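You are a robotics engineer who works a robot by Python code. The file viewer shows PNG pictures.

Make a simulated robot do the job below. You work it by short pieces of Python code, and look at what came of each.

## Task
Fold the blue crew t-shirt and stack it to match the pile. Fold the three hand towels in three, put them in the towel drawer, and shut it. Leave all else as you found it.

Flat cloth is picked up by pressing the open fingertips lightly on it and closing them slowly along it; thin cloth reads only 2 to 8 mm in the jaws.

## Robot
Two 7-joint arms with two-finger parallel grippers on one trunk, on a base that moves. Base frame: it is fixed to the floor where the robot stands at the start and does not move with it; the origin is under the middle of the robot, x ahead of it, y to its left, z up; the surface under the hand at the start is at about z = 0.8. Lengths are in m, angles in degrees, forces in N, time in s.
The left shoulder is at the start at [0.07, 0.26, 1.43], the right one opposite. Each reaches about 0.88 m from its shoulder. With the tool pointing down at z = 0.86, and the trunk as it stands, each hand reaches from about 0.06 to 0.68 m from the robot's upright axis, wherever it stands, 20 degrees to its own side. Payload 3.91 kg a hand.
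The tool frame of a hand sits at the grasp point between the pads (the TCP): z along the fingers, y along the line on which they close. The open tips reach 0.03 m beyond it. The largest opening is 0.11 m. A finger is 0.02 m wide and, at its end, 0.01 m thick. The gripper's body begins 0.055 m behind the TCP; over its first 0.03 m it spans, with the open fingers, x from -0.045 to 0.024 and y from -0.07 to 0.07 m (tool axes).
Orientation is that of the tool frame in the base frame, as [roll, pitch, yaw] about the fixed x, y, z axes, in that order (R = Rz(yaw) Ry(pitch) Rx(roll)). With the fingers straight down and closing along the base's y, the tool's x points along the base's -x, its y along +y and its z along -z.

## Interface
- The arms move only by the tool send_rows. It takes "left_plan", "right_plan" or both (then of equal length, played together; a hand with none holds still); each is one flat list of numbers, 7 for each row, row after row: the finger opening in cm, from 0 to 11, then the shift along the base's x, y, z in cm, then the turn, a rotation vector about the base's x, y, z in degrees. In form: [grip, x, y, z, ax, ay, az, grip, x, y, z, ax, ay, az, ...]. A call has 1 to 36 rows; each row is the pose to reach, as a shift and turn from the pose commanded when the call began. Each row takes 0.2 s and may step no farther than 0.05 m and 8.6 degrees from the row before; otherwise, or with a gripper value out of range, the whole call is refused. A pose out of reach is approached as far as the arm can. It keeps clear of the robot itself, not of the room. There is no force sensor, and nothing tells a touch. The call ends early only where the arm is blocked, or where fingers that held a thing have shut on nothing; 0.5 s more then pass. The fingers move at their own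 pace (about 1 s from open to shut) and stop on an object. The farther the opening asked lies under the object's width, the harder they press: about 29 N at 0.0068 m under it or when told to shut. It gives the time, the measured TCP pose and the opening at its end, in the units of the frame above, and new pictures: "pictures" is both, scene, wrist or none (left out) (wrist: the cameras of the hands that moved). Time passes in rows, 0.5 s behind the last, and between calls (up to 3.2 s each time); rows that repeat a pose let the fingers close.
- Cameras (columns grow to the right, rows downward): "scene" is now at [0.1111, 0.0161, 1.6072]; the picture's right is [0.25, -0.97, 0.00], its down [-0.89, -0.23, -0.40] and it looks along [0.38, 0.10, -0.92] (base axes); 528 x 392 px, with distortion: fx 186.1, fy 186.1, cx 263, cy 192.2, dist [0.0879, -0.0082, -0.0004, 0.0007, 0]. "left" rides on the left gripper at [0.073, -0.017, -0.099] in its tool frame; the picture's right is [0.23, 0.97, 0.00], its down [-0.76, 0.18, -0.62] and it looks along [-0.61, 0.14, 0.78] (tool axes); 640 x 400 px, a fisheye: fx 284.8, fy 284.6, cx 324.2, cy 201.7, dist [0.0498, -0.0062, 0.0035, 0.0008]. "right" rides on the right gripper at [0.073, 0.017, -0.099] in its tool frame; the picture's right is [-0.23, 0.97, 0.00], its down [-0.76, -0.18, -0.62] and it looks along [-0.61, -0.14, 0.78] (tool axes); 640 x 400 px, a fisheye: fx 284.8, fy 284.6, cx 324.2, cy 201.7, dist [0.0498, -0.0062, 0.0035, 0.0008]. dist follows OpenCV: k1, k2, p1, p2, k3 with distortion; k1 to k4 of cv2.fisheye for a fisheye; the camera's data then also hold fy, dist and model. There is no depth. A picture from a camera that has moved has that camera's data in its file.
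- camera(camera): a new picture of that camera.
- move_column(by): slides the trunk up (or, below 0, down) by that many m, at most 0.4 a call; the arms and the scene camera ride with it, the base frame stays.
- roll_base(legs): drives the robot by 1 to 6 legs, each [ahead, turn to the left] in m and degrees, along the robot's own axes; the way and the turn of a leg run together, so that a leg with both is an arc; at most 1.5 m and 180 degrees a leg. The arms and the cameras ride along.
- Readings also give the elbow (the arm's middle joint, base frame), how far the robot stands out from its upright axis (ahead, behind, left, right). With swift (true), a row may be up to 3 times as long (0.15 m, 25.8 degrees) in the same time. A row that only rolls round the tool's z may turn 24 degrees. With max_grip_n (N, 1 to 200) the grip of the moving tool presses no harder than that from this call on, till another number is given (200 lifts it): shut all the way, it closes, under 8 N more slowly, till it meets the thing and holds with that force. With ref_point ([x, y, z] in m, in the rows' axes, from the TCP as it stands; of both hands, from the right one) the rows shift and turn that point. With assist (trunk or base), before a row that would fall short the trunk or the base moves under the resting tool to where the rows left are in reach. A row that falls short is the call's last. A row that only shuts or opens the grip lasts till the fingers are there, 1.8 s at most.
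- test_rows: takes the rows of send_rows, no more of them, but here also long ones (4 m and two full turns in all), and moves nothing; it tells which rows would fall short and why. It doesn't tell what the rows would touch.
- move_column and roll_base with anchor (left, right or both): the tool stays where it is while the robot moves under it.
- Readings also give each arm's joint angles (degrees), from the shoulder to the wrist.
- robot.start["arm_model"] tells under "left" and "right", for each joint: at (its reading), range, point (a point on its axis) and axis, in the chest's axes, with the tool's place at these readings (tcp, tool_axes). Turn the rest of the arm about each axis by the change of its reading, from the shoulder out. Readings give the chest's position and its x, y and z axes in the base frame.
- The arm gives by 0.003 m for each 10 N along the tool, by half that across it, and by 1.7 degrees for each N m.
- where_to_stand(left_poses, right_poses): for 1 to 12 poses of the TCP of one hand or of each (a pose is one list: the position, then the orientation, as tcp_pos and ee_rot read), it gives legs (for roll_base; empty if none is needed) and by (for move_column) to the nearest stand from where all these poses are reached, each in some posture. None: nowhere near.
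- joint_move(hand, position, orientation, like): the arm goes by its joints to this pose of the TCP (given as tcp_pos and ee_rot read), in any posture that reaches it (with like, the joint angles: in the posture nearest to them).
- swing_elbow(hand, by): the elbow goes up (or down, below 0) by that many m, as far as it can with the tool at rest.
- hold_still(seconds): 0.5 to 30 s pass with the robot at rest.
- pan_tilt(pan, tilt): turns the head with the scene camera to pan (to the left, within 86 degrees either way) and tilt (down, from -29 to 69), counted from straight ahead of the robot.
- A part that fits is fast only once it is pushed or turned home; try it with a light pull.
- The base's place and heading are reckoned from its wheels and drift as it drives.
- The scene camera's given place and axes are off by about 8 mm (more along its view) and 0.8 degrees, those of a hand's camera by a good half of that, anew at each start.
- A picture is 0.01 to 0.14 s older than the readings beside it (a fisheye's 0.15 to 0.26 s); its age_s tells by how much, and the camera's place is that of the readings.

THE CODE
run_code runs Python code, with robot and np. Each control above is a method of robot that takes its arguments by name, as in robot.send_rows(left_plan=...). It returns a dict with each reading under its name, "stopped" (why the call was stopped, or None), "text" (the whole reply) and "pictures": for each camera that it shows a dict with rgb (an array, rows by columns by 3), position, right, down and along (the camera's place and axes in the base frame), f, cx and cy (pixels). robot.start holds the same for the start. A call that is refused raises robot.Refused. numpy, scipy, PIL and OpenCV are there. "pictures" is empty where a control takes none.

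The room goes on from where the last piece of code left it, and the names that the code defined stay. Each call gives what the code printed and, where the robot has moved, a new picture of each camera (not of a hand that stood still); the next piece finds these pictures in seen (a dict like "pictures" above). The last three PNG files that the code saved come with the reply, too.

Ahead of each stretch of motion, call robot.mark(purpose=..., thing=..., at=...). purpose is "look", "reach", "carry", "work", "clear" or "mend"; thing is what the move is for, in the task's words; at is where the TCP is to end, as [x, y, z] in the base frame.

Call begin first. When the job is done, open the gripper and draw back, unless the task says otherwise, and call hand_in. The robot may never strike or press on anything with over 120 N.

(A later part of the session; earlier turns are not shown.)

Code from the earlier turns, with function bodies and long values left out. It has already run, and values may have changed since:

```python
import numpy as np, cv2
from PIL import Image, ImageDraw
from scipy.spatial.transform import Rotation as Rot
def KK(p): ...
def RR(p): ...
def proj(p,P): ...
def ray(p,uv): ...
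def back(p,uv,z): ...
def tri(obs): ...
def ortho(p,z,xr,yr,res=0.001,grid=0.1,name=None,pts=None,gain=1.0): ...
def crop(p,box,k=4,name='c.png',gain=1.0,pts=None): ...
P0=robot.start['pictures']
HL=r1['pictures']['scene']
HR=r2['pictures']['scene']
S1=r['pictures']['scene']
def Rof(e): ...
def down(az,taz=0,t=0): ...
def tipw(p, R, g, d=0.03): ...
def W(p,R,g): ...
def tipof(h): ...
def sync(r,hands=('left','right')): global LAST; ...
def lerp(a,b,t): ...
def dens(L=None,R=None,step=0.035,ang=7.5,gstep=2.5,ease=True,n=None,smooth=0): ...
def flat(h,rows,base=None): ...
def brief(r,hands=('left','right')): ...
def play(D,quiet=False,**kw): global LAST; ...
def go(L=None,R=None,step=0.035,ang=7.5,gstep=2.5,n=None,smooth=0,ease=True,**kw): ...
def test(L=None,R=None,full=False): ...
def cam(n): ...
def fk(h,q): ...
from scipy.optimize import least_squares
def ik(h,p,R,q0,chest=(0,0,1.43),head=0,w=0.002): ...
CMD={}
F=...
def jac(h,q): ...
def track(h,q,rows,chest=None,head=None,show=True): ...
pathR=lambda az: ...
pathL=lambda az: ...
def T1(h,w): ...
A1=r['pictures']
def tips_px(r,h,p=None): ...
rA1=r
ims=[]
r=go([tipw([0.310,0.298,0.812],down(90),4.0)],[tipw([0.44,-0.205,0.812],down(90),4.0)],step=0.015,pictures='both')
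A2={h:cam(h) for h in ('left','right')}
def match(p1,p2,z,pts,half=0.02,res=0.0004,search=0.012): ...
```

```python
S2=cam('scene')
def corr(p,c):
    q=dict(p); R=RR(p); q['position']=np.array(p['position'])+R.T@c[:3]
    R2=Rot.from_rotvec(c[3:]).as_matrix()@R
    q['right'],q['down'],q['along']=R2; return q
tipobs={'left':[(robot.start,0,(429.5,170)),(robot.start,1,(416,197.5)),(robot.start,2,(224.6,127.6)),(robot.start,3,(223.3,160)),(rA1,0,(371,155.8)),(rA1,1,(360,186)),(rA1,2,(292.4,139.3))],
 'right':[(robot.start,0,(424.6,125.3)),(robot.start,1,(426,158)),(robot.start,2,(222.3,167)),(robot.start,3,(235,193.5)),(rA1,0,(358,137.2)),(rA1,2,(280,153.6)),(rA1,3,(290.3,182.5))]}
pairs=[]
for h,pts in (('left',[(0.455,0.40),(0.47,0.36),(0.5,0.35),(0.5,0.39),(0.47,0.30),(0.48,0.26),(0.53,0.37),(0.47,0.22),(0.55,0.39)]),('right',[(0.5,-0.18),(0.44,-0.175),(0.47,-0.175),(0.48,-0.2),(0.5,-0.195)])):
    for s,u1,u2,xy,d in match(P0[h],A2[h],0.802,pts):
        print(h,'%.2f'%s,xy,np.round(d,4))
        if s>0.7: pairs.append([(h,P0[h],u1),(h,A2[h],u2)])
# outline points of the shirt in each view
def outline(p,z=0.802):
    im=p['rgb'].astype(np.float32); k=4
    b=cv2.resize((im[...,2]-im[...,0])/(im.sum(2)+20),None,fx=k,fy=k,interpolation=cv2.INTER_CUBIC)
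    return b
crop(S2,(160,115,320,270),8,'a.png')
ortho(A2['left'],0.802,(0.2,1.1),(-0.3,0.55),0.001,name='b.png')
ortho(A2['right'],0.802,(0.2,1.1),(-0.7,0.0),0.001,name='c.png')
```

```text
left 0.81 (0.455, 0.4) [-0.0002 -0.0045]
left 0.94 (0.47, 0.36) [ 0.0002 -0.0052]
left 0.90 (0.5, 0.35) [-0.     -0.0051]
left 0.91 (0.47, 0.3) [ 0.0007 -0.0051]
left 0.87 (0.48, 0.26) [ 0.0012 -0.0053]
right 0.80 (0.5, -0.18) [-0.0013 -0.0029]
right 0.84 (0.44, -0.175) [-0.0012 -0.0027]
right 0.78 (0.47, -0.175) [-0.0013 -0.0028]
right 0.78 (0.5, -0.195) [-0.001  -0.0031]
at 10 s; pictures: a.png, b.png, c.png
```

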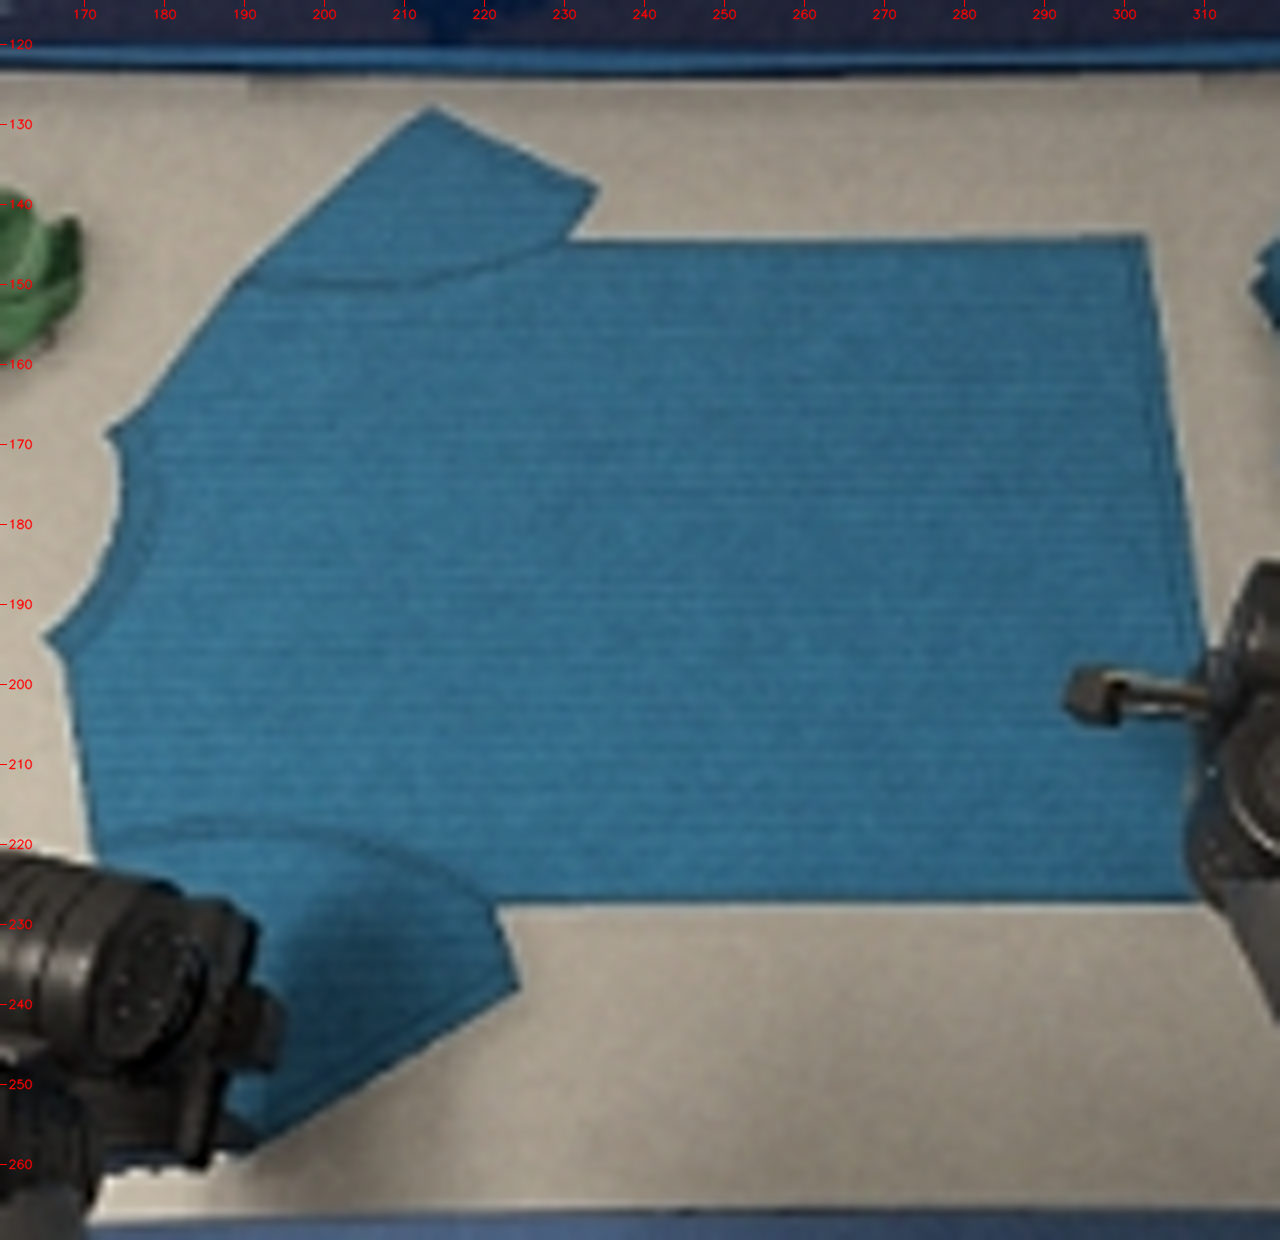

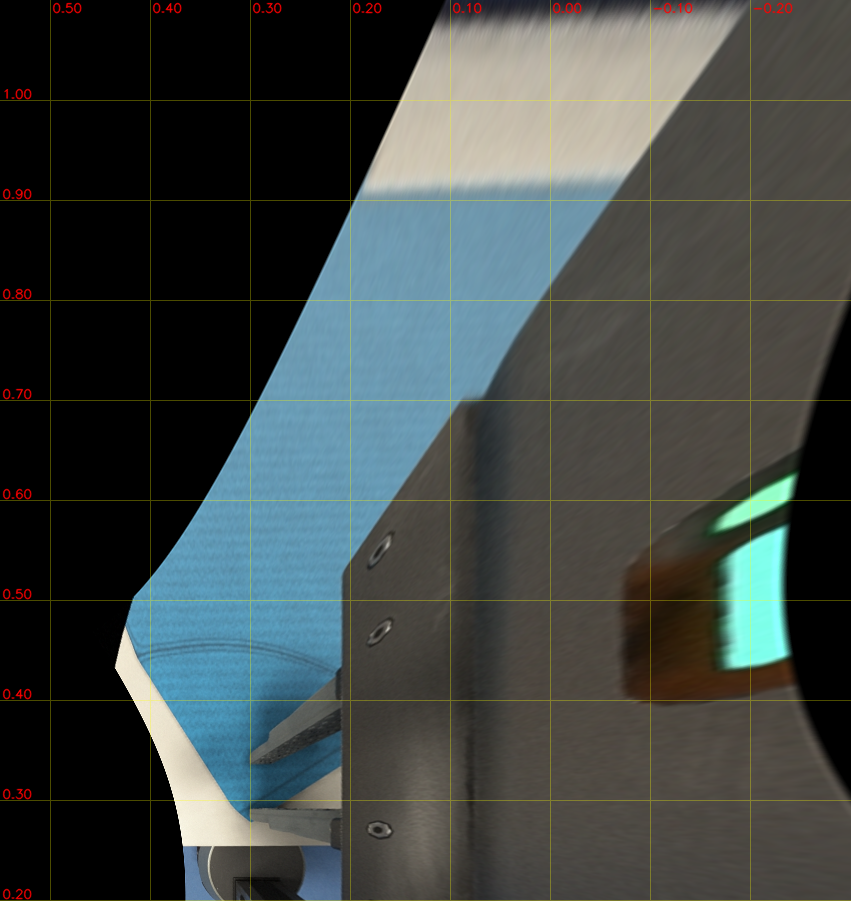

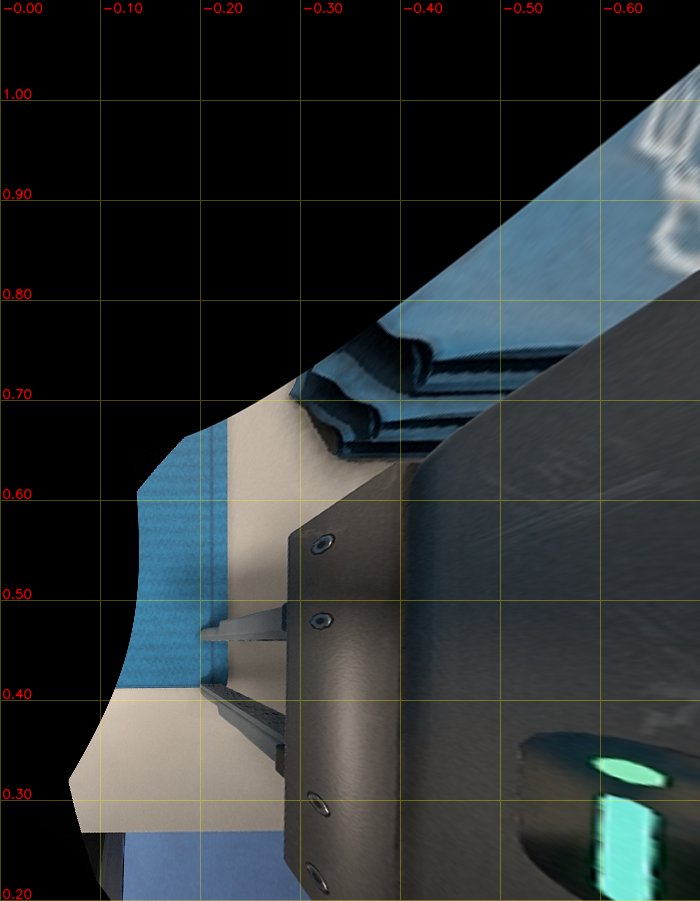

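```python
from scipy.ndimage import map_coordinates, gaussian_filter1d
def edgepts(p,a,b,z,n=10,w=6):
    out=[]; g=p['rgb'].astype(np.float32)
    a=np.r_[a,z]; b=np.r_[b,z]
    for t in np.linspace(0,1,n):
        X=a+(b-a)*t; u=proj(p,X); d=proj(p,X+(b-a)*0.01)-u; d/=np.linalg.norm(d); nn=np.array([-d[1],d[0]])
        s=np.arange(-w,w+.01,0.1); prof=np.zeros((len(s),3))
        for k in (-1.5,-0.5,0.5,1.5):
            q=u+s[:,None]*nn+k*d
            prof+=np.stack([map_coordinates(g[...,c],[q[:,1],q[:,0]],order=3,mode='nearest') for c in range(3)],1)
        gr=np.linalg.norm(gaussian_filter1d(prof,5,axis=0,order=1),axis=1); i=gr.argmax()
        if 5<i<len(s)-5: out.append(u+s[i]*nn)
    return np.array(out)
lines={'ne':((0.412,-0.2),(0.411,0.18),1),'fe':((0.92,-0.2),(0.917,0.18),1),'hem':((0.42,-0.227),(0.9,-0.227),1),'tn':((0.254,-0.7),(0.25,0.95),0),'tr':((0.27,-0.70),(0.62,-0.70),0),'tl':((0.3,1.015),(1.0,1.015),0),
 'sh':((0.455,0.415),(0.56,0.457),1),'sl':((0.30,0.322),(0.43,0.404),1)}
def seg(name,lo,hi):
    a,b,_=lines[name]; a=np.array(a); b=np.array(b); k=np.argmax(abs(b-a)); f=lambda v:a+(b-a)*(v-a[k])/(b[k]-a[k]); return f(lo),f(hi)
views=[('scene',S2,[('ne',-0.17,0.17),('fe',-0.21,0.17),('hem',0.6,0.9),('tn',-0.68,-0.48),('tn',-0.15,0.2),('tn',0.8,0.92),('tr',0.27,0.6),('tl',0.42,1.0),('sh',0.46,0.56)]),
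('scene',S1,[('sl',0.3,0.43)]),
('scene',P0['scene'],[('ne',-0.17,0.17),('fe',-0.21,0.17),('tr',0.27,0.6),('tl',0.3,1.0),('sl',0.3,0.43)]),
('scene',HR,[('fe',-0.2,0.02),('hem',0.62,0.9),('tr',0.32,0.6)]),
('scene',HL,[('tl',0.45,1.0),('fe',0.05,0.17)]),
('right',P0['right'],[('ne',-0.21,0.17),('hem',0.42,0.48),('hem',0.54,0.63)]),
('right',A2['right'],[('ne',-0.19,-0.125),('hem',0.485,0.66),('tn',-0.26,-0.14)]),
('left',P0['left'],[('fe',-0.21,0.02),('sh',0.46,0.55)]),
('left',A2['left'],[('fe',-0.04,0.16),('tn',0.24,0.35),('sl',0.31,0.43)])]
E=[]
for cn,p,ls in views:
    for nm,lo,hi in ls:
        a,b=seg(nm,lo,hi); u=edgepts(p,a,b,0.8+0.002*lines[nm][2],8,14 if (cn!='scene' and nm=='tn') else (9 if cn!='scene' else 3.5))
        E.append((cn,p,nm,u))
names=list(lines); ci={'scene':0,'left':1,'right':2}
def resid(x,verbose=False):
    C=x[:18].reshape(3,6); zt=x[18]; tipz=x[19]; Lp=x[20:].reshape(-1,2); out=[]
    out+=list(C[0]/np.array([.005,.005,.009,.009,.009,.009])); out+=list(C[1]/np.array([.003,.003,.004,.005,.005,.005])); out+=list(C[2]/np.array([.003,.003,.004,.005,.005,.005]))
    out+=[(tipz-0.03)/0.0005,(zt-0.8)/0.01]
    for h in tipobs:
        for rr,i,uv in tipobs[h]:
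            g=rr[h+'_opening']/2; X=np.array(rr[h+'_tcp_pos'])+Rof(rr[h+'_ee_rot']).apply([[0.01,g,tipz],[-0.01,g,tipz],[0.01,-g,tipz],[-0.01,-g,tipz]][i])
            e=proj(corr(rr['pictures'][h],C[ci[h]]),X)-uv; out+=list(e/1.0)
            if verbose: print(h,'tip',e.round(1),end='; ')
    for (h1,p1,u1),(h2,p2,u2) in pairs:
        e=back(corr(p1,C[ci[h1]]),u1,zt+0.002)-back(corr(p2,C[ci[h2]]),u2,zt+0.002); out+=list(e[:2]/0.0015)
        if verbose: print('pair',e[:2].round(4))
    for cn,p,nm,u in E:
        if len(u)==0: continue
        a,b,sh=lines[nm]; a=np.array(a); b=np.array(b); d=(b-a)/np.linalg.norm(b-a); n_=np.array([-d[1],d[0]]); o,sl=Lp[names.index(nm)]
        pc=corr(p,C[ci[cn]]); X=back(pc,u,zt+0.002*sh); e=(X[:,:2]-a)@n_-o-sl*((X[:,:2]-a)@d)
        sc=np.linalg.norm(proj(pc,X+np.r_[n_,0]*0.001)-proj(pc,X),axis=1)*1000
        out+=list(e/np.sqrt((0.5/sc)**2+0.001**2)/1.5)
        if verbose: print(cn,nm,(e*1000).round(1))
    return np.array(out)
x0=np.r_[np.zeros(18),0.8,0.03,np.zeros(2*len(names))]
sol=least_squares(resid,x0,loss='soft_l1',x_scale=0.005); resid(sol.x,True)
print(sol.x[:18].reshape(3,6)); print(sol.x[18:20]); print(dict(zip(names,sol.x[20:].reshape(-1,2).round(4).tolist())))
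print('sd',np.sqrt(np.diag(np.linalg.inv(sol.jac.T@sol.jac)))[:20])
```

```text
left tip [ 0.4 -0. ]; left tip [-0.5  0.5]; left tip [ 0.6 -1.2]; left tip [0.2 0.2]; left tip [-0.8  0.2]; left tip [-1.3  0.7]; left tip [1.1 0.3]; right tip [-0.6 -0.7]; right tip [-0.4  0.2]; right tip [-0.3 -1.1]; right tip [0.9 0.3]; right tip [-1.6  1. ]; right tip [0.9 0. ]; right tip [1.6 1.5]; pair [0.0002 0.0003]
pair [-0.      0.0012]
pair [0.0002 0.0011]
pair [-0.0002  0.001 ]
pair [-0.0004  0.001 ]
pair [ 0.0005 -0.0001]
pair [ 0.0012 -0.0002]
pair [ 0.0008 -0.0002]
pair [0.0004 0.    ]
scene ne [ 1.3  1.   1.2  0.9  0.1  0.3 -0.5 -0.4]
scene fe [-0.4  2.3  1.2  1.6  1.3  0.1 -0.2 -1.3]
scene hem [ 0.5 -0.1 -0.8 -0.4 -0.5 -1.7 -1.2 -1.3]
scene tn [ 1.5  1.  -0.2  0.1 -0.1 -0.9 -0.3  1.7]
scene tn [ 0.8  0.6  0.3  0.1 -0.1 -0.3 -0.5 -0.7]
scene tn [ 0.3 -0.2  0.1  0.3 -0.4 -0.9 -0.9 -0.4]
scene tr [-4.2 -4.1 -4.  -3.4 -3.3 -2.7 -2.5 -1.8]
scene tl [ 0.3  0.1 -0.   0.4 -0.2 -0.2 -0.2 -0.7]
scene sh [-0.   0.1 -0.1 -0.4  0.2 -0.   0.1 -0.2]
scene sl [ 1.   0.9  0.5  0.7  0.3  0.6  0.1 -0. ]
scene ne [ 0.2  0.3 -0.4 -0.3 -0.1 -0.4 -1.2 -0.6]
scene fe [ 1.1  0.1 -0.3  0.8 -0.3 -1.3 -0.3 -1.4]
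scene tr [ 8.1 15.9  0.7 19.6  1.   1.2  1.9  2.2]
scene tl [-0.6 -0.5 -0.8 -0.  -0.8 -0.4 -1.1 -0.6]
scene sl [ 0.2 -0.8 -0.5 -0.2 -0.3 -0.9 -0.6 -0.3]
scene fe [ 0.2  0.9 -0.  -0.4 -0.3 -0.3 -0.3 -0.7]
scene hem [ 2.1  1.7  1.4  1.   1.   0.6  0.2 -0.1]
scene tr [-3.2 -1.4 -1.6 -0.5 -0.8  0.4  0.8  1.3]
scene tl [0.3 1.6 3.  2.3 0.6 3.1 1.4 1.8]
scene fe [ 0.4 -0.1 -0.2  0.1 -0.5 -0.1 -0.3 -0.4]
right ne [-0.5 -0.3 -0.2 -0.1  0.1  0.   0.2  0.1]
right hem [ 0.7 -0.1 -0.2 -0.1  0.1  0.3  0.2  0.3]
right hem [-11.4   0.1   0.   -0.    0.2   0.5  -0.   -0. ]
right ne [ 0.  -0.1  0.   0.1  0.1  0.1  0.   0.1]
right hem [-0.2 -0.1 -0.2 -0.2 -0.3 -0.3 -0.4 -0.4]
right tn [-1.1 -0.8 -0.3 -0.4 -0.4 -0.3 -0.   0.1]
left fe [-0.6 -0.2  0.2  0.1  0.5  0.4 -0.2  0.2]
left sh [-0.3  0.   0.2  0.2  0.1 -0.2  0.1 -0.1]
left fe [-1.8 -0.4 -1.1  0.2  0.4  1.5  1.6  1.7]
left tn [-0.   0.1  0.2  0.3  0.3  0.4  0.5  0.5]
left sl [-0.2 -0.1 -0.1 -0.  -0.   0.   0.1  0. ]
[[-0.0023  0.0017  0.0176  0.0016  0.0013 -0.001 ]
 [-0.0025 -0.0021  0.0013 -0.0049 -0.0019  0.0026]
 [ 0.0025  0.0006 -0.0026 -0.0023  0.0125  0.0075]]
[0.7962 0.03  ]
{'ne': [0.0007, 0.0057], 'fe': [0.0071, 0.0048], 'hem': [-0.0033, 0.0118], 'tn': [-0.0036, 0.0039], 'tr': [0.0078, -0.0102], 'tl': [-0.011, 0.0062], 'sh': [0.0049, -0.0074], 'sl': [0.0022, 0.0072]}
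sd [0.0023 0.0019 0.0016 0.0019 0.0022 0.0012 0.0004 0.0005 0.0007 0.0021 0.0023 0.0021 0.0008 0.0007 0.0009 0.0037 0.0042 0.0028 0.0009 0.0005]
at 10 s; pictures: none, as the robot has not moved
```

```python
CAL=sol.x[:18].reshape(3,6).copy(); ZT=0.796
def cam(n): return corr(robot.camera(camera=n)['pictures'][n],CAL[ci[n]])
S2c=corr(S2,CAL[0])
for k,uv in dict(ntip=(189,259),ncor=(224.5,238.3),narm=(221.3,227.3),fhem=(302.5,143.7),ftip=(213.5,127.3),fcor=(234.3,137.5),farm=(230.3,144.3),fneck=(172.5,168.7),nneck=(164.8,194.3)).items(): F[k]=back(S2c,uv,ZT+.002); print(k,F[k])
print('nhem',back(corr(A1['right'],CAL[2]),(292.5,166.7),ZT+.002))
r=go([tipw([0.310,0.300,0.7965],down(90),4.0)],[tipw([0.44,-0.207,0.7965],down(90),4.0)],n=3)
a=cam('left'); b=cam('right')
Image.fromarray(np.vstack([crop(a,(220,80,460,230),4,None),crop(b,(220,80,460,230),4,None)])).save('a.png')
```

```text
ntip [0.2797 0.3029 0.798 ]
ncor [0.3616 0.1698 0.798 ]
narm [0.4108 0.1893 0.798 ]
fhem [ 0.914  -0.2246  0.798 ]
ftip [1.0482 0.3054 0.798 ]
fcor [0.9647 0.1732 0.798 ]
farm [0.9108 0.1924 0.798 ]
fneck [0.7339 0.4785 0.798 ]
nneck [0.5798 0.4783 0.798 ]
nhem [ 0.4111 -0.2277  0.798 ]
left tcp [0.3101, 0.2993, 0.8321] err_mm [ 0.1 -0.7  5.6] rot [179.8, 0.0, 89.9] aerr 0.2 open 0.04 j [-12.6, -3.8, 17.9, 102.7, -31.8, -89.3, -76.6] elb [0.016, 0.245, 1.055]
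right tcp [0.4395, -0.2065, 0.832] err_mm [-0.5  0.5  5.5] rot [179.6, -0.3, 89.8] aerr 0.5 open 0.0398 j [6.3, -2.5, -13.0, 82.2, 31.0, -88.3, 72.4] elb [0.141, -0.237, 1.059]
t 11.3 stopped None base [0.0029, 0.0008, -0.1] chest z 1.4306
at 11 s; pictures: scene, right, left, a.png
```

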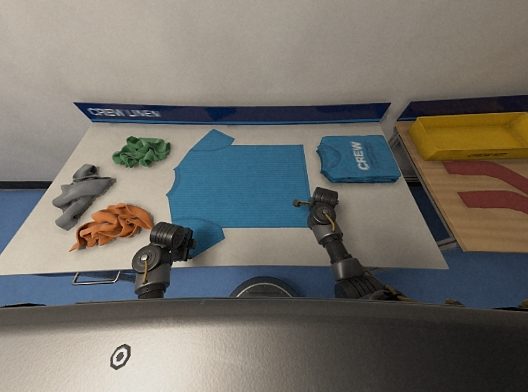

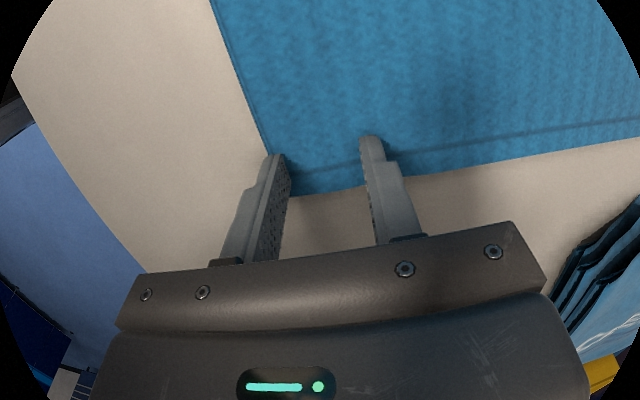

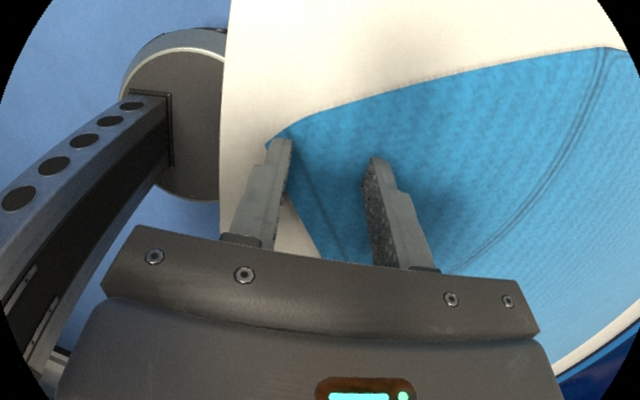

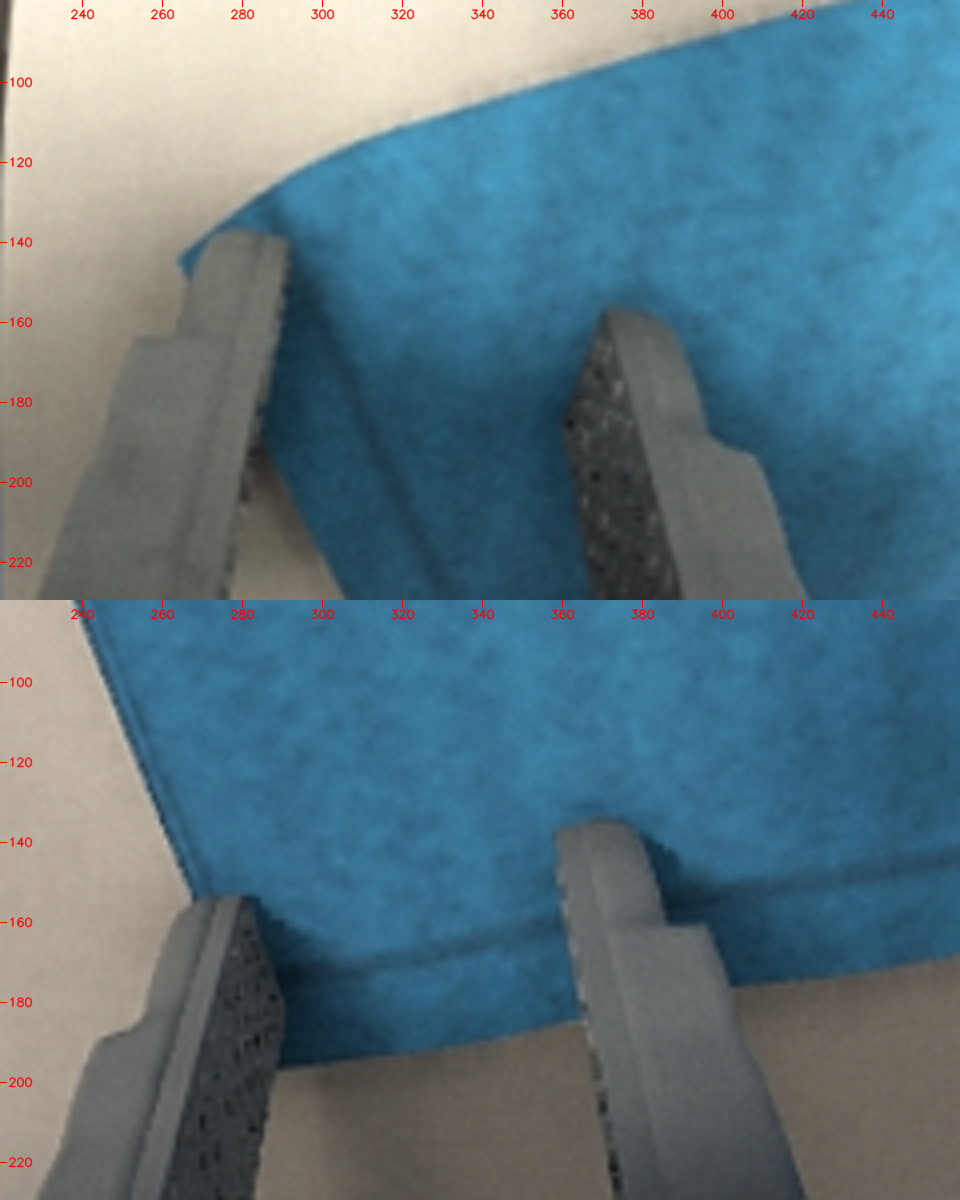

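```python
ZT=0.80
robot.mark(purpose="work",thing="blue crew t-shirt",at=[0.31,0.30,0.855])
def pinchrows(h,z=None,gs=None,shift=None):
    p,R,g=CMD[h]; p=p.copy()
    if z is not None: p[2]+=z-tipof(h)[2]
    if gs is None:
        n=max(2,int(round((g-1.0)/0.6))); gs=[g]+list(np.linspace(g,1.0,n+1)[1:])+[0,0,0]
    sh=np.zeros(3) if shift is None else np.array(shift,float)
    return [(p+sh*min(1,(g-x)/max(g-0.4,0.1)),R,x) for x in gs]
D={h:pinchrows(h,0.7998) for h in CMD}
for h in D:
    p,R,g=D[h][-1]; D[h]+=[(p+[0,0,0.006],R,0),(p+[-0.003,0,0.015],R,0),(p+[-0.008,0,0.024],R,0)]
r=play(D)
a=cam('left'); b=cam('right')
Image.fromarray(np.vstack([crop(a,(200,50,460,230),4,None),crop(b,(200,50,460,230),4,None)])).save('a.png')
```

```text
left tcp [0.3015, 0.3003, 0.8539] err_mm [-0.5  0.3  0.1] rot [-179.9, 0.2, 89.9] aerr 0.2 open 0.0034 j [-13.2, -8.3, 23.0, 108.5, -33.3, -93.9, -81.1] elb [0.012, 0.218, 1.057]
right tcp [0.4312, -0.2069, 0.8538] err_mm [-0.8  0.1  0. ] rot [179.9, 0.1, 90.0] aerr 0.1 open 0.0045 j [5.1, 0.8, -17.8, 88.7, 33.3, -93.9, 74.5] elb [0.133, -0.256, 1.056]
t 15.5 stopped None base [0.0029, 0.0008, -0.1] chest z 1.4299
at 16 s; pictures: scene, right, left, a.png
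```

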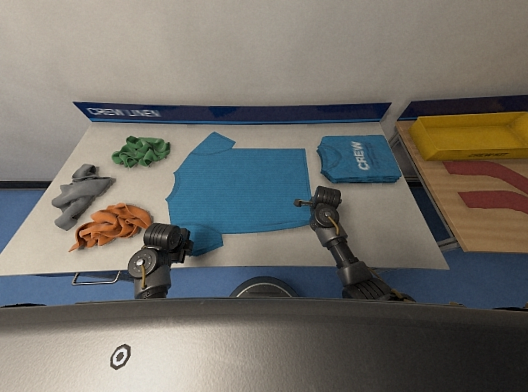

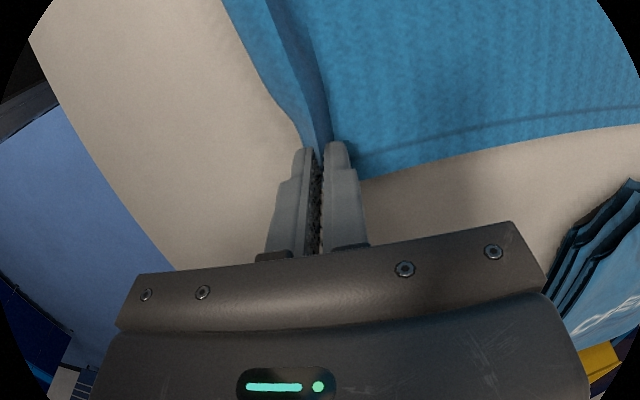

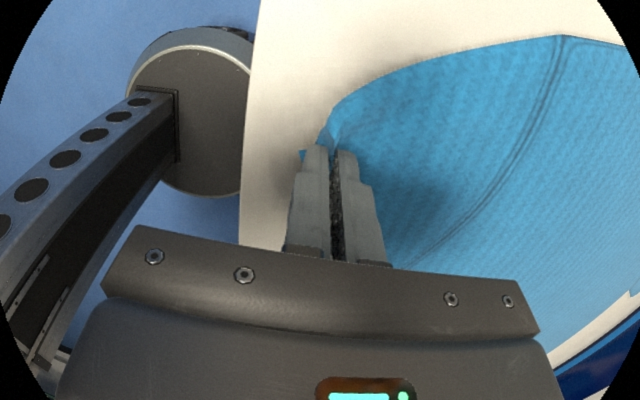

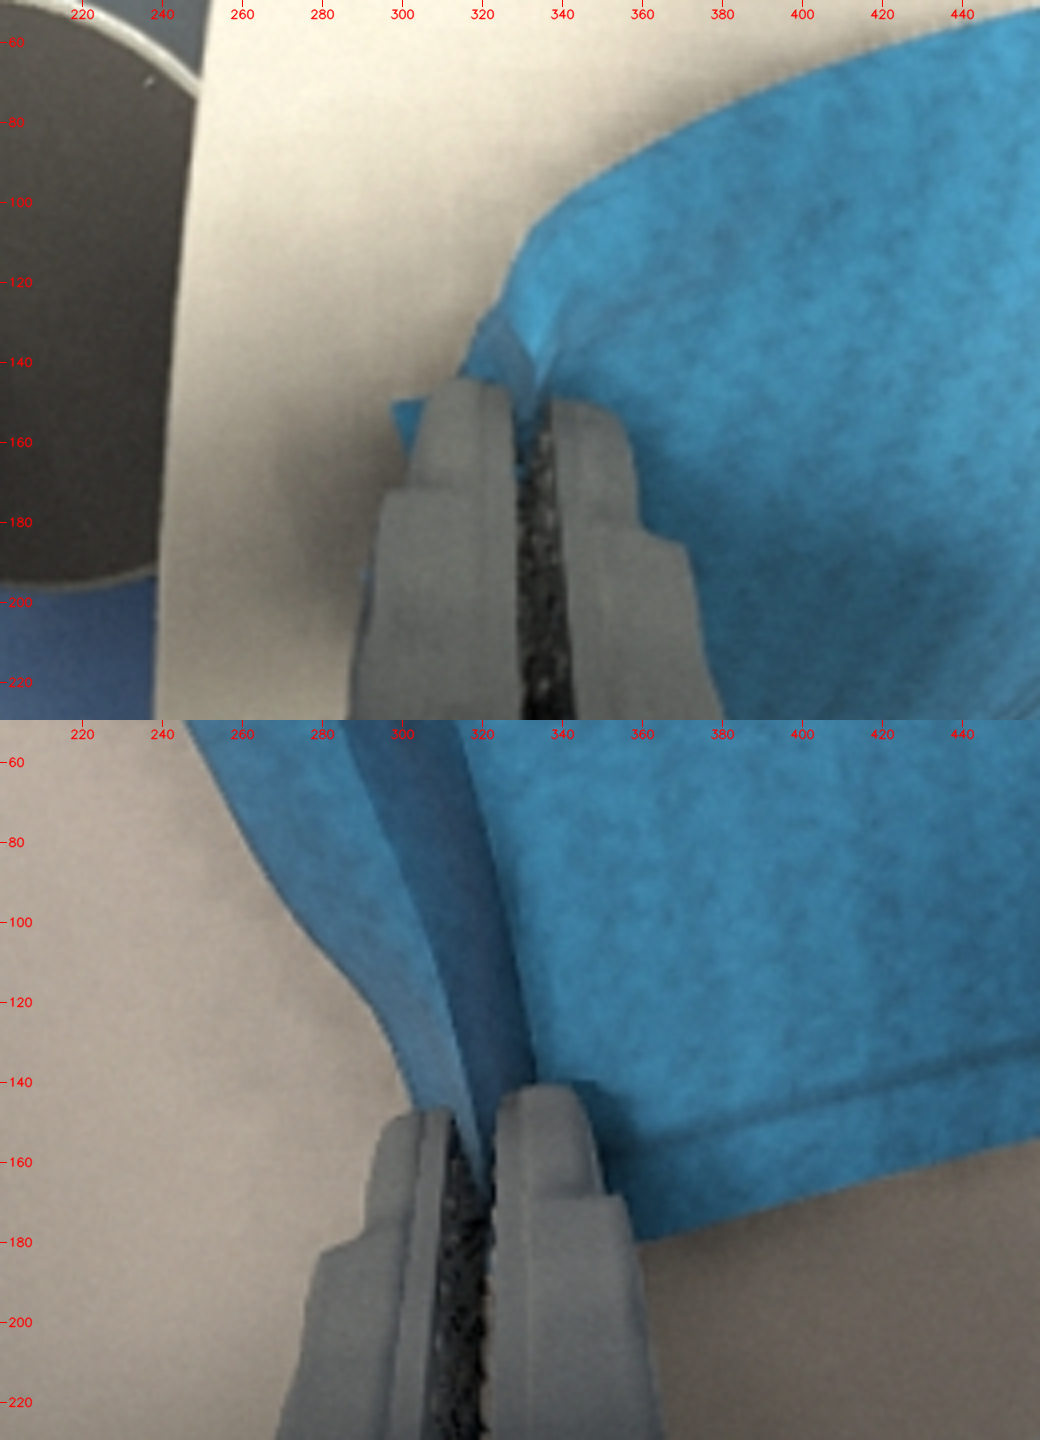

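```python
def resid2(x): return np.r_[resid(x),(x[18]-0.7995)/0.0003]
sol2=least_squares(resid2,sol.x,loss='soft_l1',x_scale=0.005); print(sol2.x[:20],sol2.cost,sol.cost)
pA=corr(A1['left'],CAL[1])
for z in (0.15,0.2,0.25,0.3): print(z,back(pA,[[175,88],[175,157],[130,88],[200,30]],z).round(3).tolist())
d=np.array([-0.192,-0.045,0])
wl=[W(CMD['left'][0]+d,CMD['left'][1],0)]; wr=[W(CMD['right'][0]+d,CMD['right'][1],0)]
test(wl,wr)
robot.mark(purpose="work",thing="blue crew t-shirt",at=list(wl[0][0]))
r=go(wl,wr,step=0.025)
S=cam('scene'); ortho(S,0.802,(0.1,1.1),(-0.5,0.7),0.001,name='a.png')
```

```text
[-0.0026 -0.0001  0.0165  0.0022  0.0018 -0.0001 -0.0023 -0.001  -0.0008 -0.004  -0.0014  0.0019  0.0025  0.0017 -0.0043 -0.0015  0.012   0.0087  0.7992
  0.0281] 47.67154288764518 42.81936644126965
0.15 [[-0.108, 0.077, 0.15], [-0.118, -0.177, 0.15], [-0.277, 0.061, 0.15], [-0.035, 0.261, 0.15]]
0.2 [[-0.084, 0.095, 0.2], [-0.093, -0.143, 0.2], [-0.242, 0.08, 0.2], [-0.015, 0.268, 0.2]]
0.25 [[-0.059, 0.113, 0.25], [-0.068, -0.109, 0.25], [-0.208, 0.099, 0.25], [0.005, 0.275, 0.25]]
0.3 [[-0.035, 0.131, 0.3], [-0.043, -0.076, 0.3], [-0.173, 0.118, 0.3], [0.025, 0.282, 0.3]]
every row is in reach
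left tcp [0.1099, 0.2548, 0.8542] err_mm [-0.1 -0.2  0.4] rot [-180.0, 0.1, 90.0] aerr 0.1 open 0.0034 j [-44.5, 13.2, -6.4, 122.8, -20.9, -76.1, -55.8] elb [-0.167, 0.343, 1.145]
right tcp [0.2405, -0.252, 0.8538] err_mm [0.5 0.  0. ] rot [-179.9, 0.1, 90.0] aerr 0.1 open 0.0045 j [-23.3, 8.5, -18.0, 115.0, 37.7, -90.5, 72.1] elb [-0.052, -0.306, 1.073]
t 18.1 stopped None base [0.0029, 0.0008, -0.1] chest z 1.4299
at 18 s; pictures: scene, right, left, a.png
```

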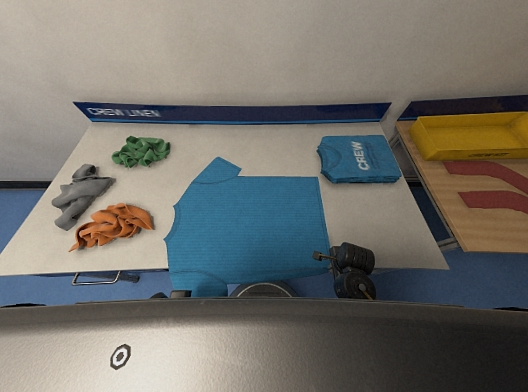

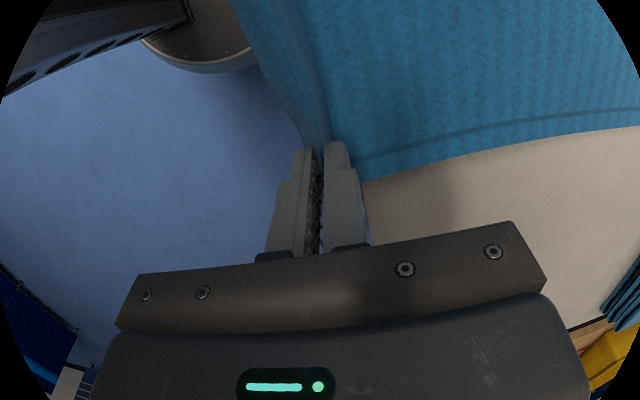

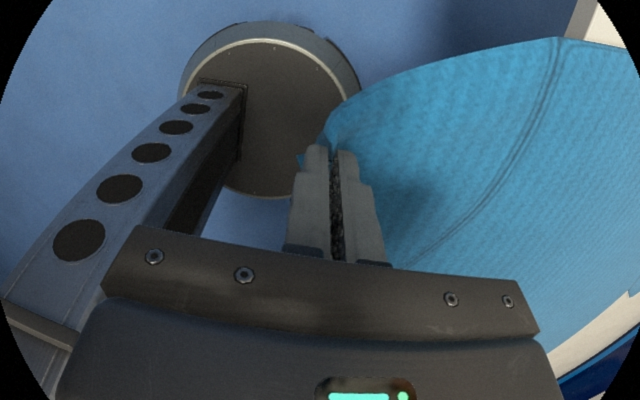

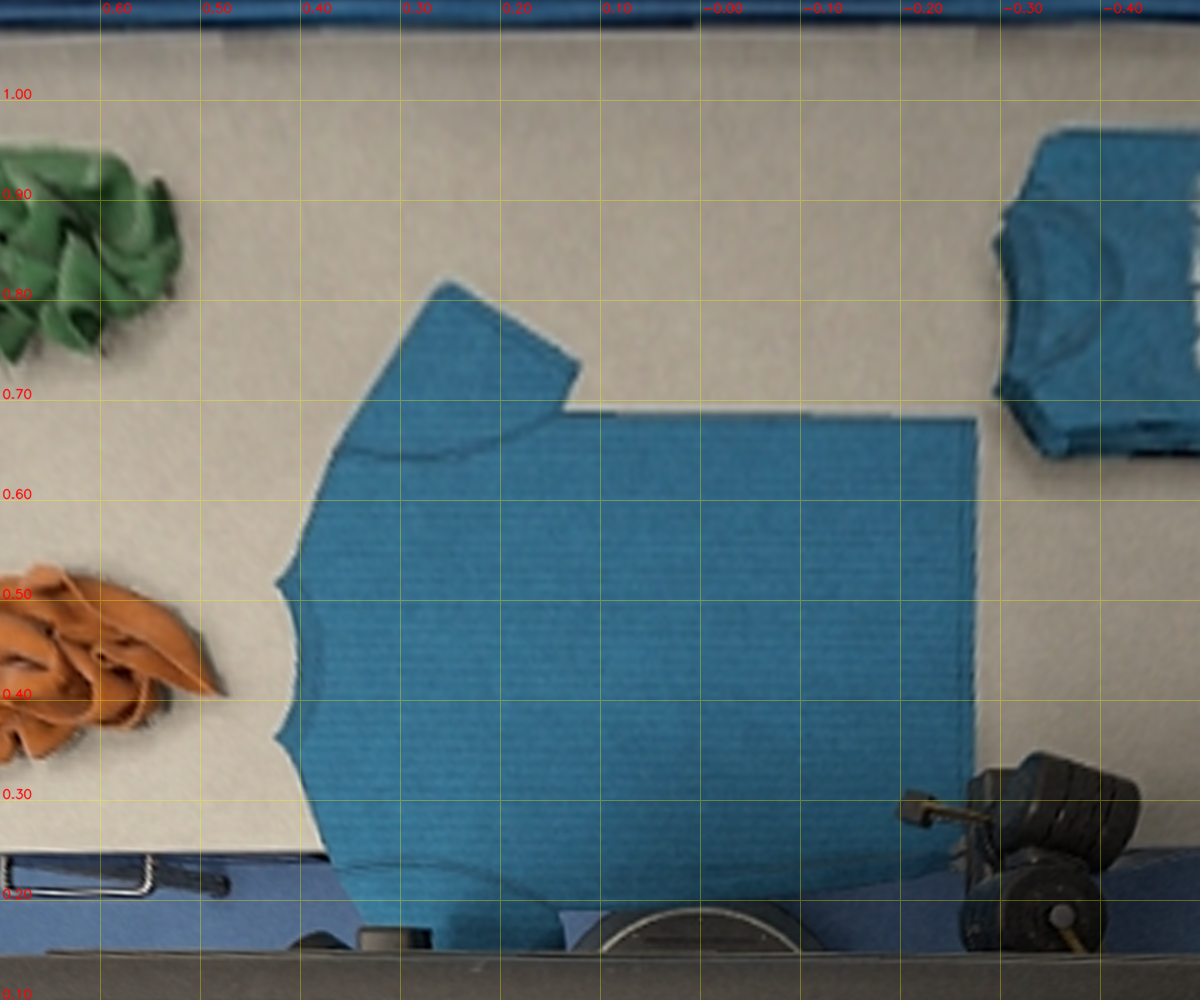

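```python
CAL=sol2.x[:18].reshape(3,6).copy()
def arc(p0,p1,H,Rs,n=8,g=0):
    p0=np.array(p0,float); p1=np.array(p1,float); out=[]
    for i in range(1,n+1):
        t=i/n; th=np.pi*t; s=(1-np.cos(th))/2
        p=p0+(p1-p0)*s; p[2]+=H*np.sin(th)
        out.append(tipw(p,Rs(t),g))
    return out
tl=lambda t:down(90,0,np.interp(t,[0,0.25,0.5,0.7,1],[0,12,20,10,-15]))
tr=lambda t:down(90,0,np.interp(t,[0,0.4,1],[0,0,-20]))
wl=arc(tipof('left'),[0.478,0.252,0.818],0.145,tl); wr=arc(tipof('right'),[0.342,-0.254,0.818],0.035,tr)
D=dens(wl,wr,step=0.03); test(D['left'],D['right']); print(len(D['left']))
```

```text
every row is in reach
19
at 19 s; pictures: scene
```

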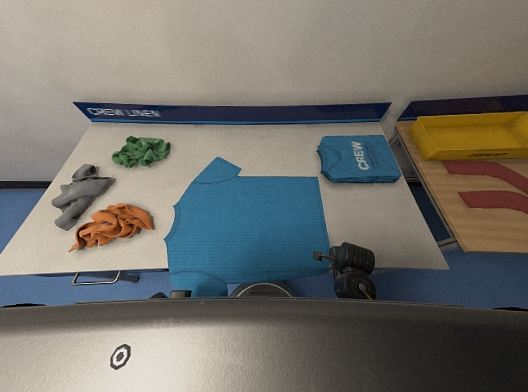

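```python
robot.mark(purpose="work",thing="blue crew t-shirt",at=list(wl[-1][0]))
r=play(D)
S=cam('scene'); ortho(S,0.805,(0.15,0.9),(-0.45,0.6),0.0008,grid=0.05,name='a.png')
```

```text
left tcp [0.4855, 0.2517, 0.847] err_mm [-0.3 -0.3  0. ] rot [-164.9, 0.1, 89.9] aerr 0.2 open 0.0032 j [21.3, -0.2, -8.1, 63.3, 26.8, -100.5, -109.9] elb [0.236, 0.2541, 1.089]
right tcp [0.3518, -0.2536, 0.8462] err_mm [-0.5  0.4  0. ] rot [-159.9, -0.1, 89.9] aerr 0.2 open 0.0045 j [2.9, 5.9, -16.0, 88.0, 32.3, -112.0, 72.3] elb [0.119, -0.291, 1.055]
t 23.5 stopped None base [0.0029, 0.0008, -0.1] chest z 1.4305
at 24 s; pictures: scene, right, left, a.png
```

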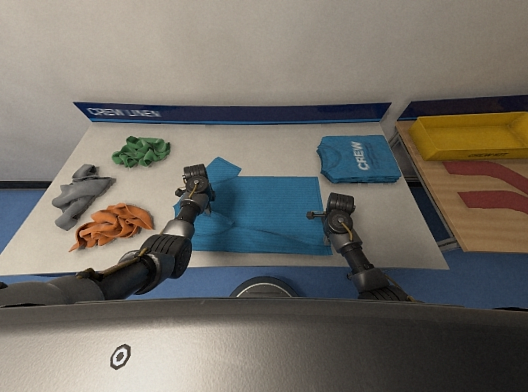

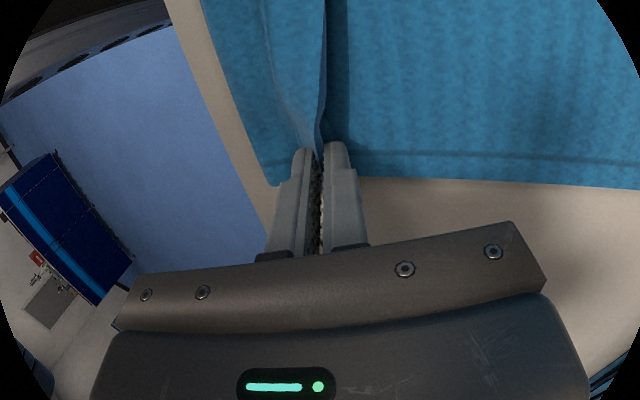

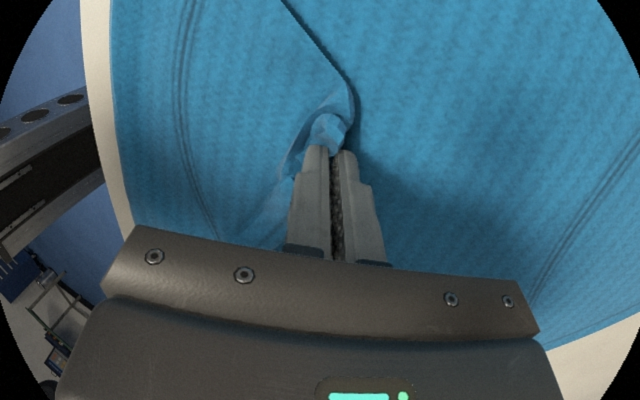

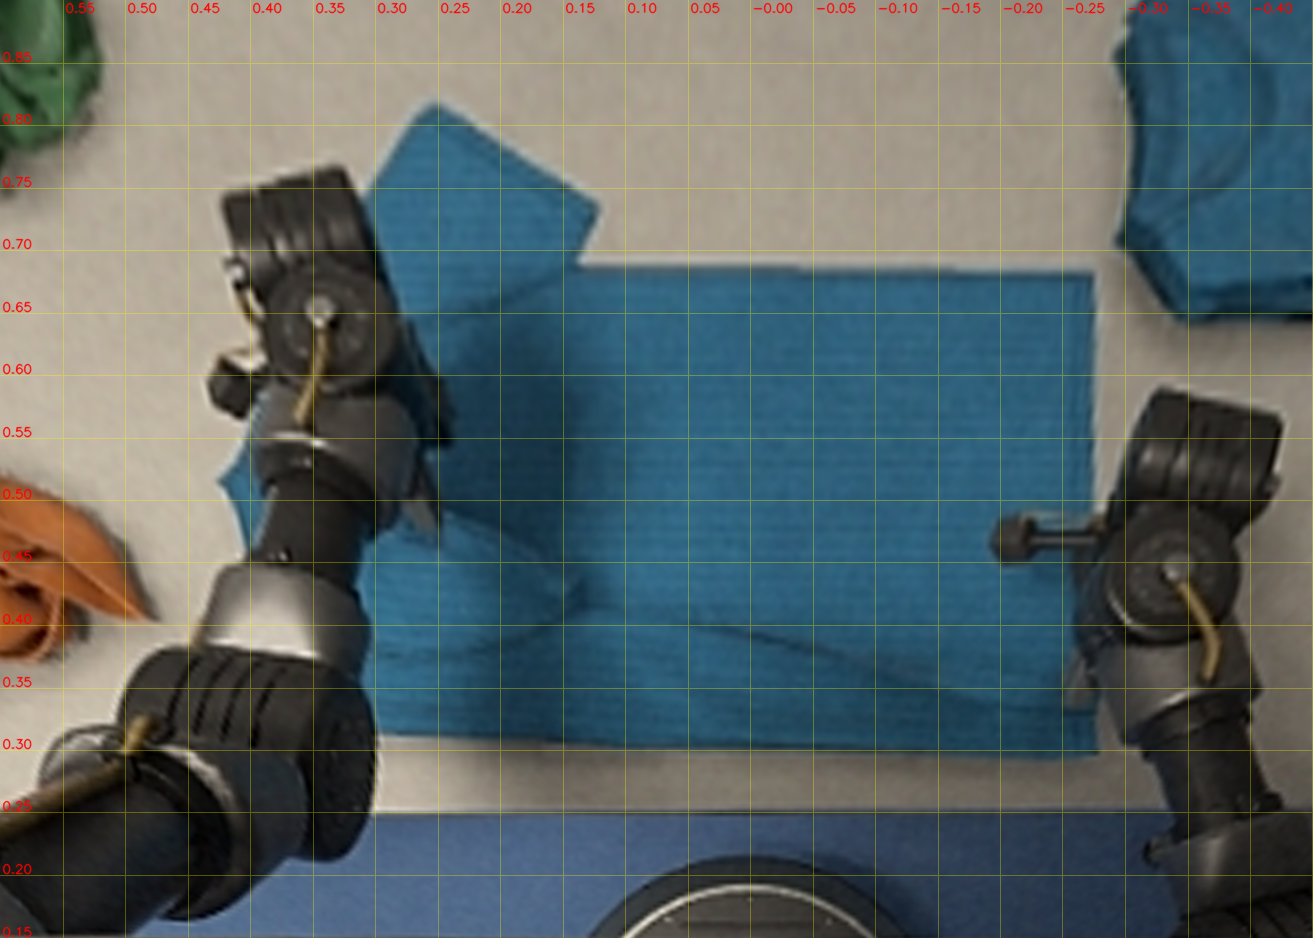

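```python
robot.mark(purpose="clear",thing="blue crew t-shirt",at=[0.47,0.252,0.847])
pl=tipof('left'); pr=tipof('right'); RL=CMD['left'][1]; RRr=CMD['right'][1]
r=go([tipw(pl+[-0.018,0,0.002],RL,0),tipw(pl+[-0.012,0,0.004],RL,3.0)],[tipw(pr,RRr,0),tipw(pr+[0.008,0,0.002],RRr,3.0)],step=0.01,gstep=1.0)
a=cam('left'); b=cam('right')
Image.fromarray(np.vstack([crop(a,(200,20,460,230),3,None),crop(b,(200,20,460,230),3,None)])).save('a.png')
```

```text
left tcp [0.4736, 0.2524, 0.8514] err_mm [-0.2  0.4  0.4] rot [-165.1, 0.1, 90.0] aerr 0.1 open 0.0294 j [18.9, 0.6, -9.2, 67.9, 27.2, -102.6, -109.3] elb [0.221, 0.259, 1.082]
right tcp [0.3604, -0.2543, 0.8479] err_mm [ 0.1 -0.3 -0.3] rot [-159.9, 0.0, 89.9] aerr 0.1 open 0.0302 j [4.1, 5.8, -15.7, 86.9, 32.1, -112.1, 72.1] elb [0.127, -0.29, 1.056]
t 25.1 stopped None base [0.0029, 0.0008, -0.1] chest z 1.4305
at 25 s; pictures: scene, right, left, a.png
```

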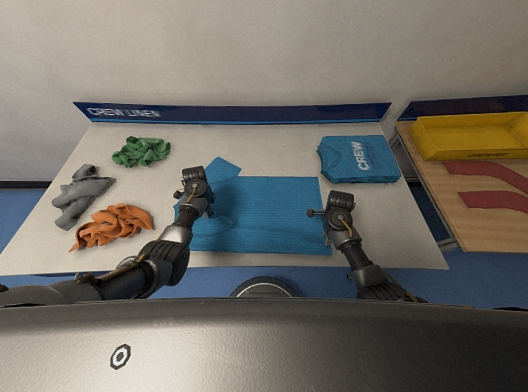

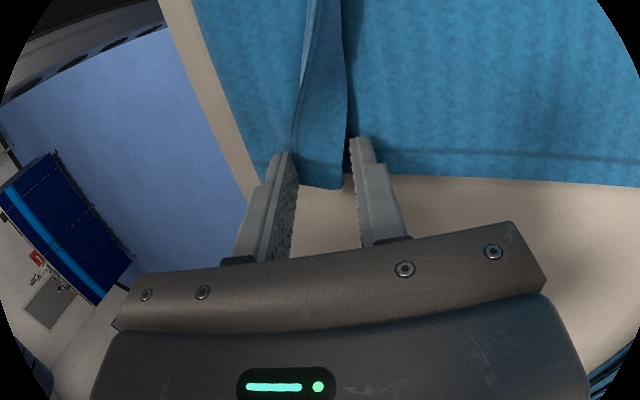

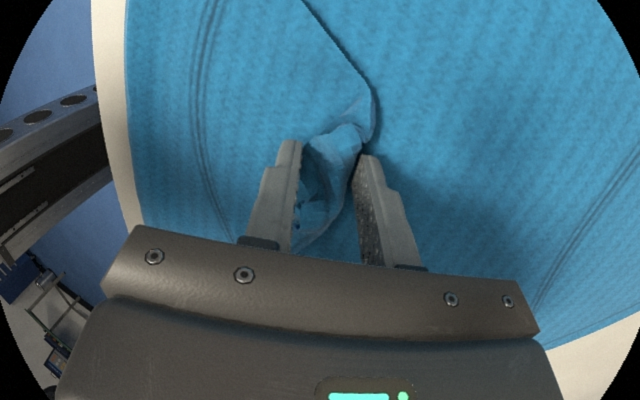

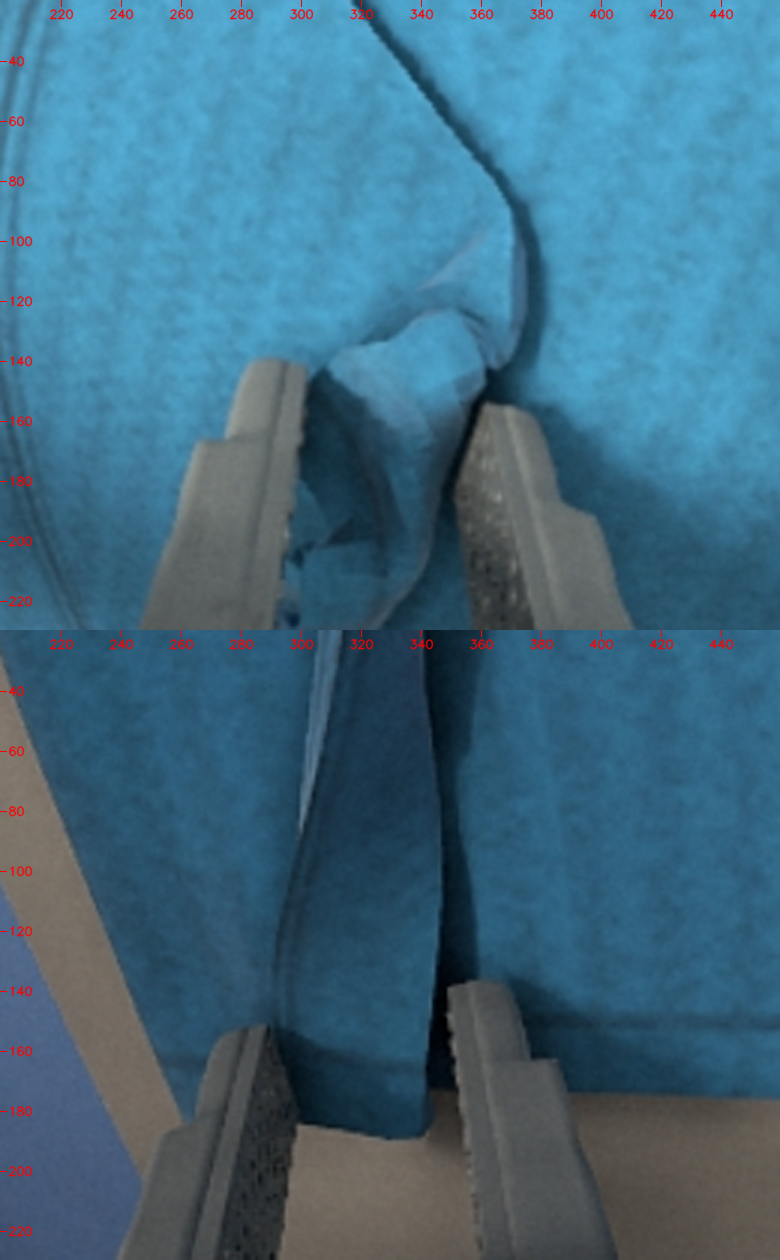

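```python
robot.mark(purpose="work",thing="blue crew t-shirt",at=[0.58,0.252,0.90])
r=go([tipw([0.475,0.252,0.814],down(90),4.5),tipw([0.56,0.252,0.814],down(90),4.5),tipw([0.60,0.252,0.88],down(90),4.0)],
     [tipw([0.358,-0.254,0.814],down(90),4.5),tipw([0.44,-0.254,0.814],down(90),4.5),tipw([0.50,-0.254,0.88],down(90),4.0)],step=0.022,smooth=0.7)
S=cam('scene'); ortho(S,0.805,(0.15,0.9),(-0.45,0.6),0.0008,grid=0.05,name='a.png')
```

```text
left tcp [0.6, 0.2518, 0.91] err_mm [ 0.  -0.2  0. ] rot [-179.9, -0.1, 89.9] aerr 0.2 open 0.0406 j [31.9, -2.1, -4.5, 59.0, 25.9, -91.2, -111.0] elb [0.296, 0.244, 1.126]
right tcp [0.4996, -0.2542, 0.9101] err_mm [-0.4 -0.2  0.1] rot [-180.0, -0.2, 90.0] aerr 0.2 open 0.0403 j [15.4, 3.2, -12.5, 85.8, 32.7, -102.0, 69.1] elb [0.199, -0.275, 1.073]
t 28.0 stopped None base [0.0029, 0.0008, -0.1] chest z 1.43
at 28 s; pictures: scene, right, left, a.png
```

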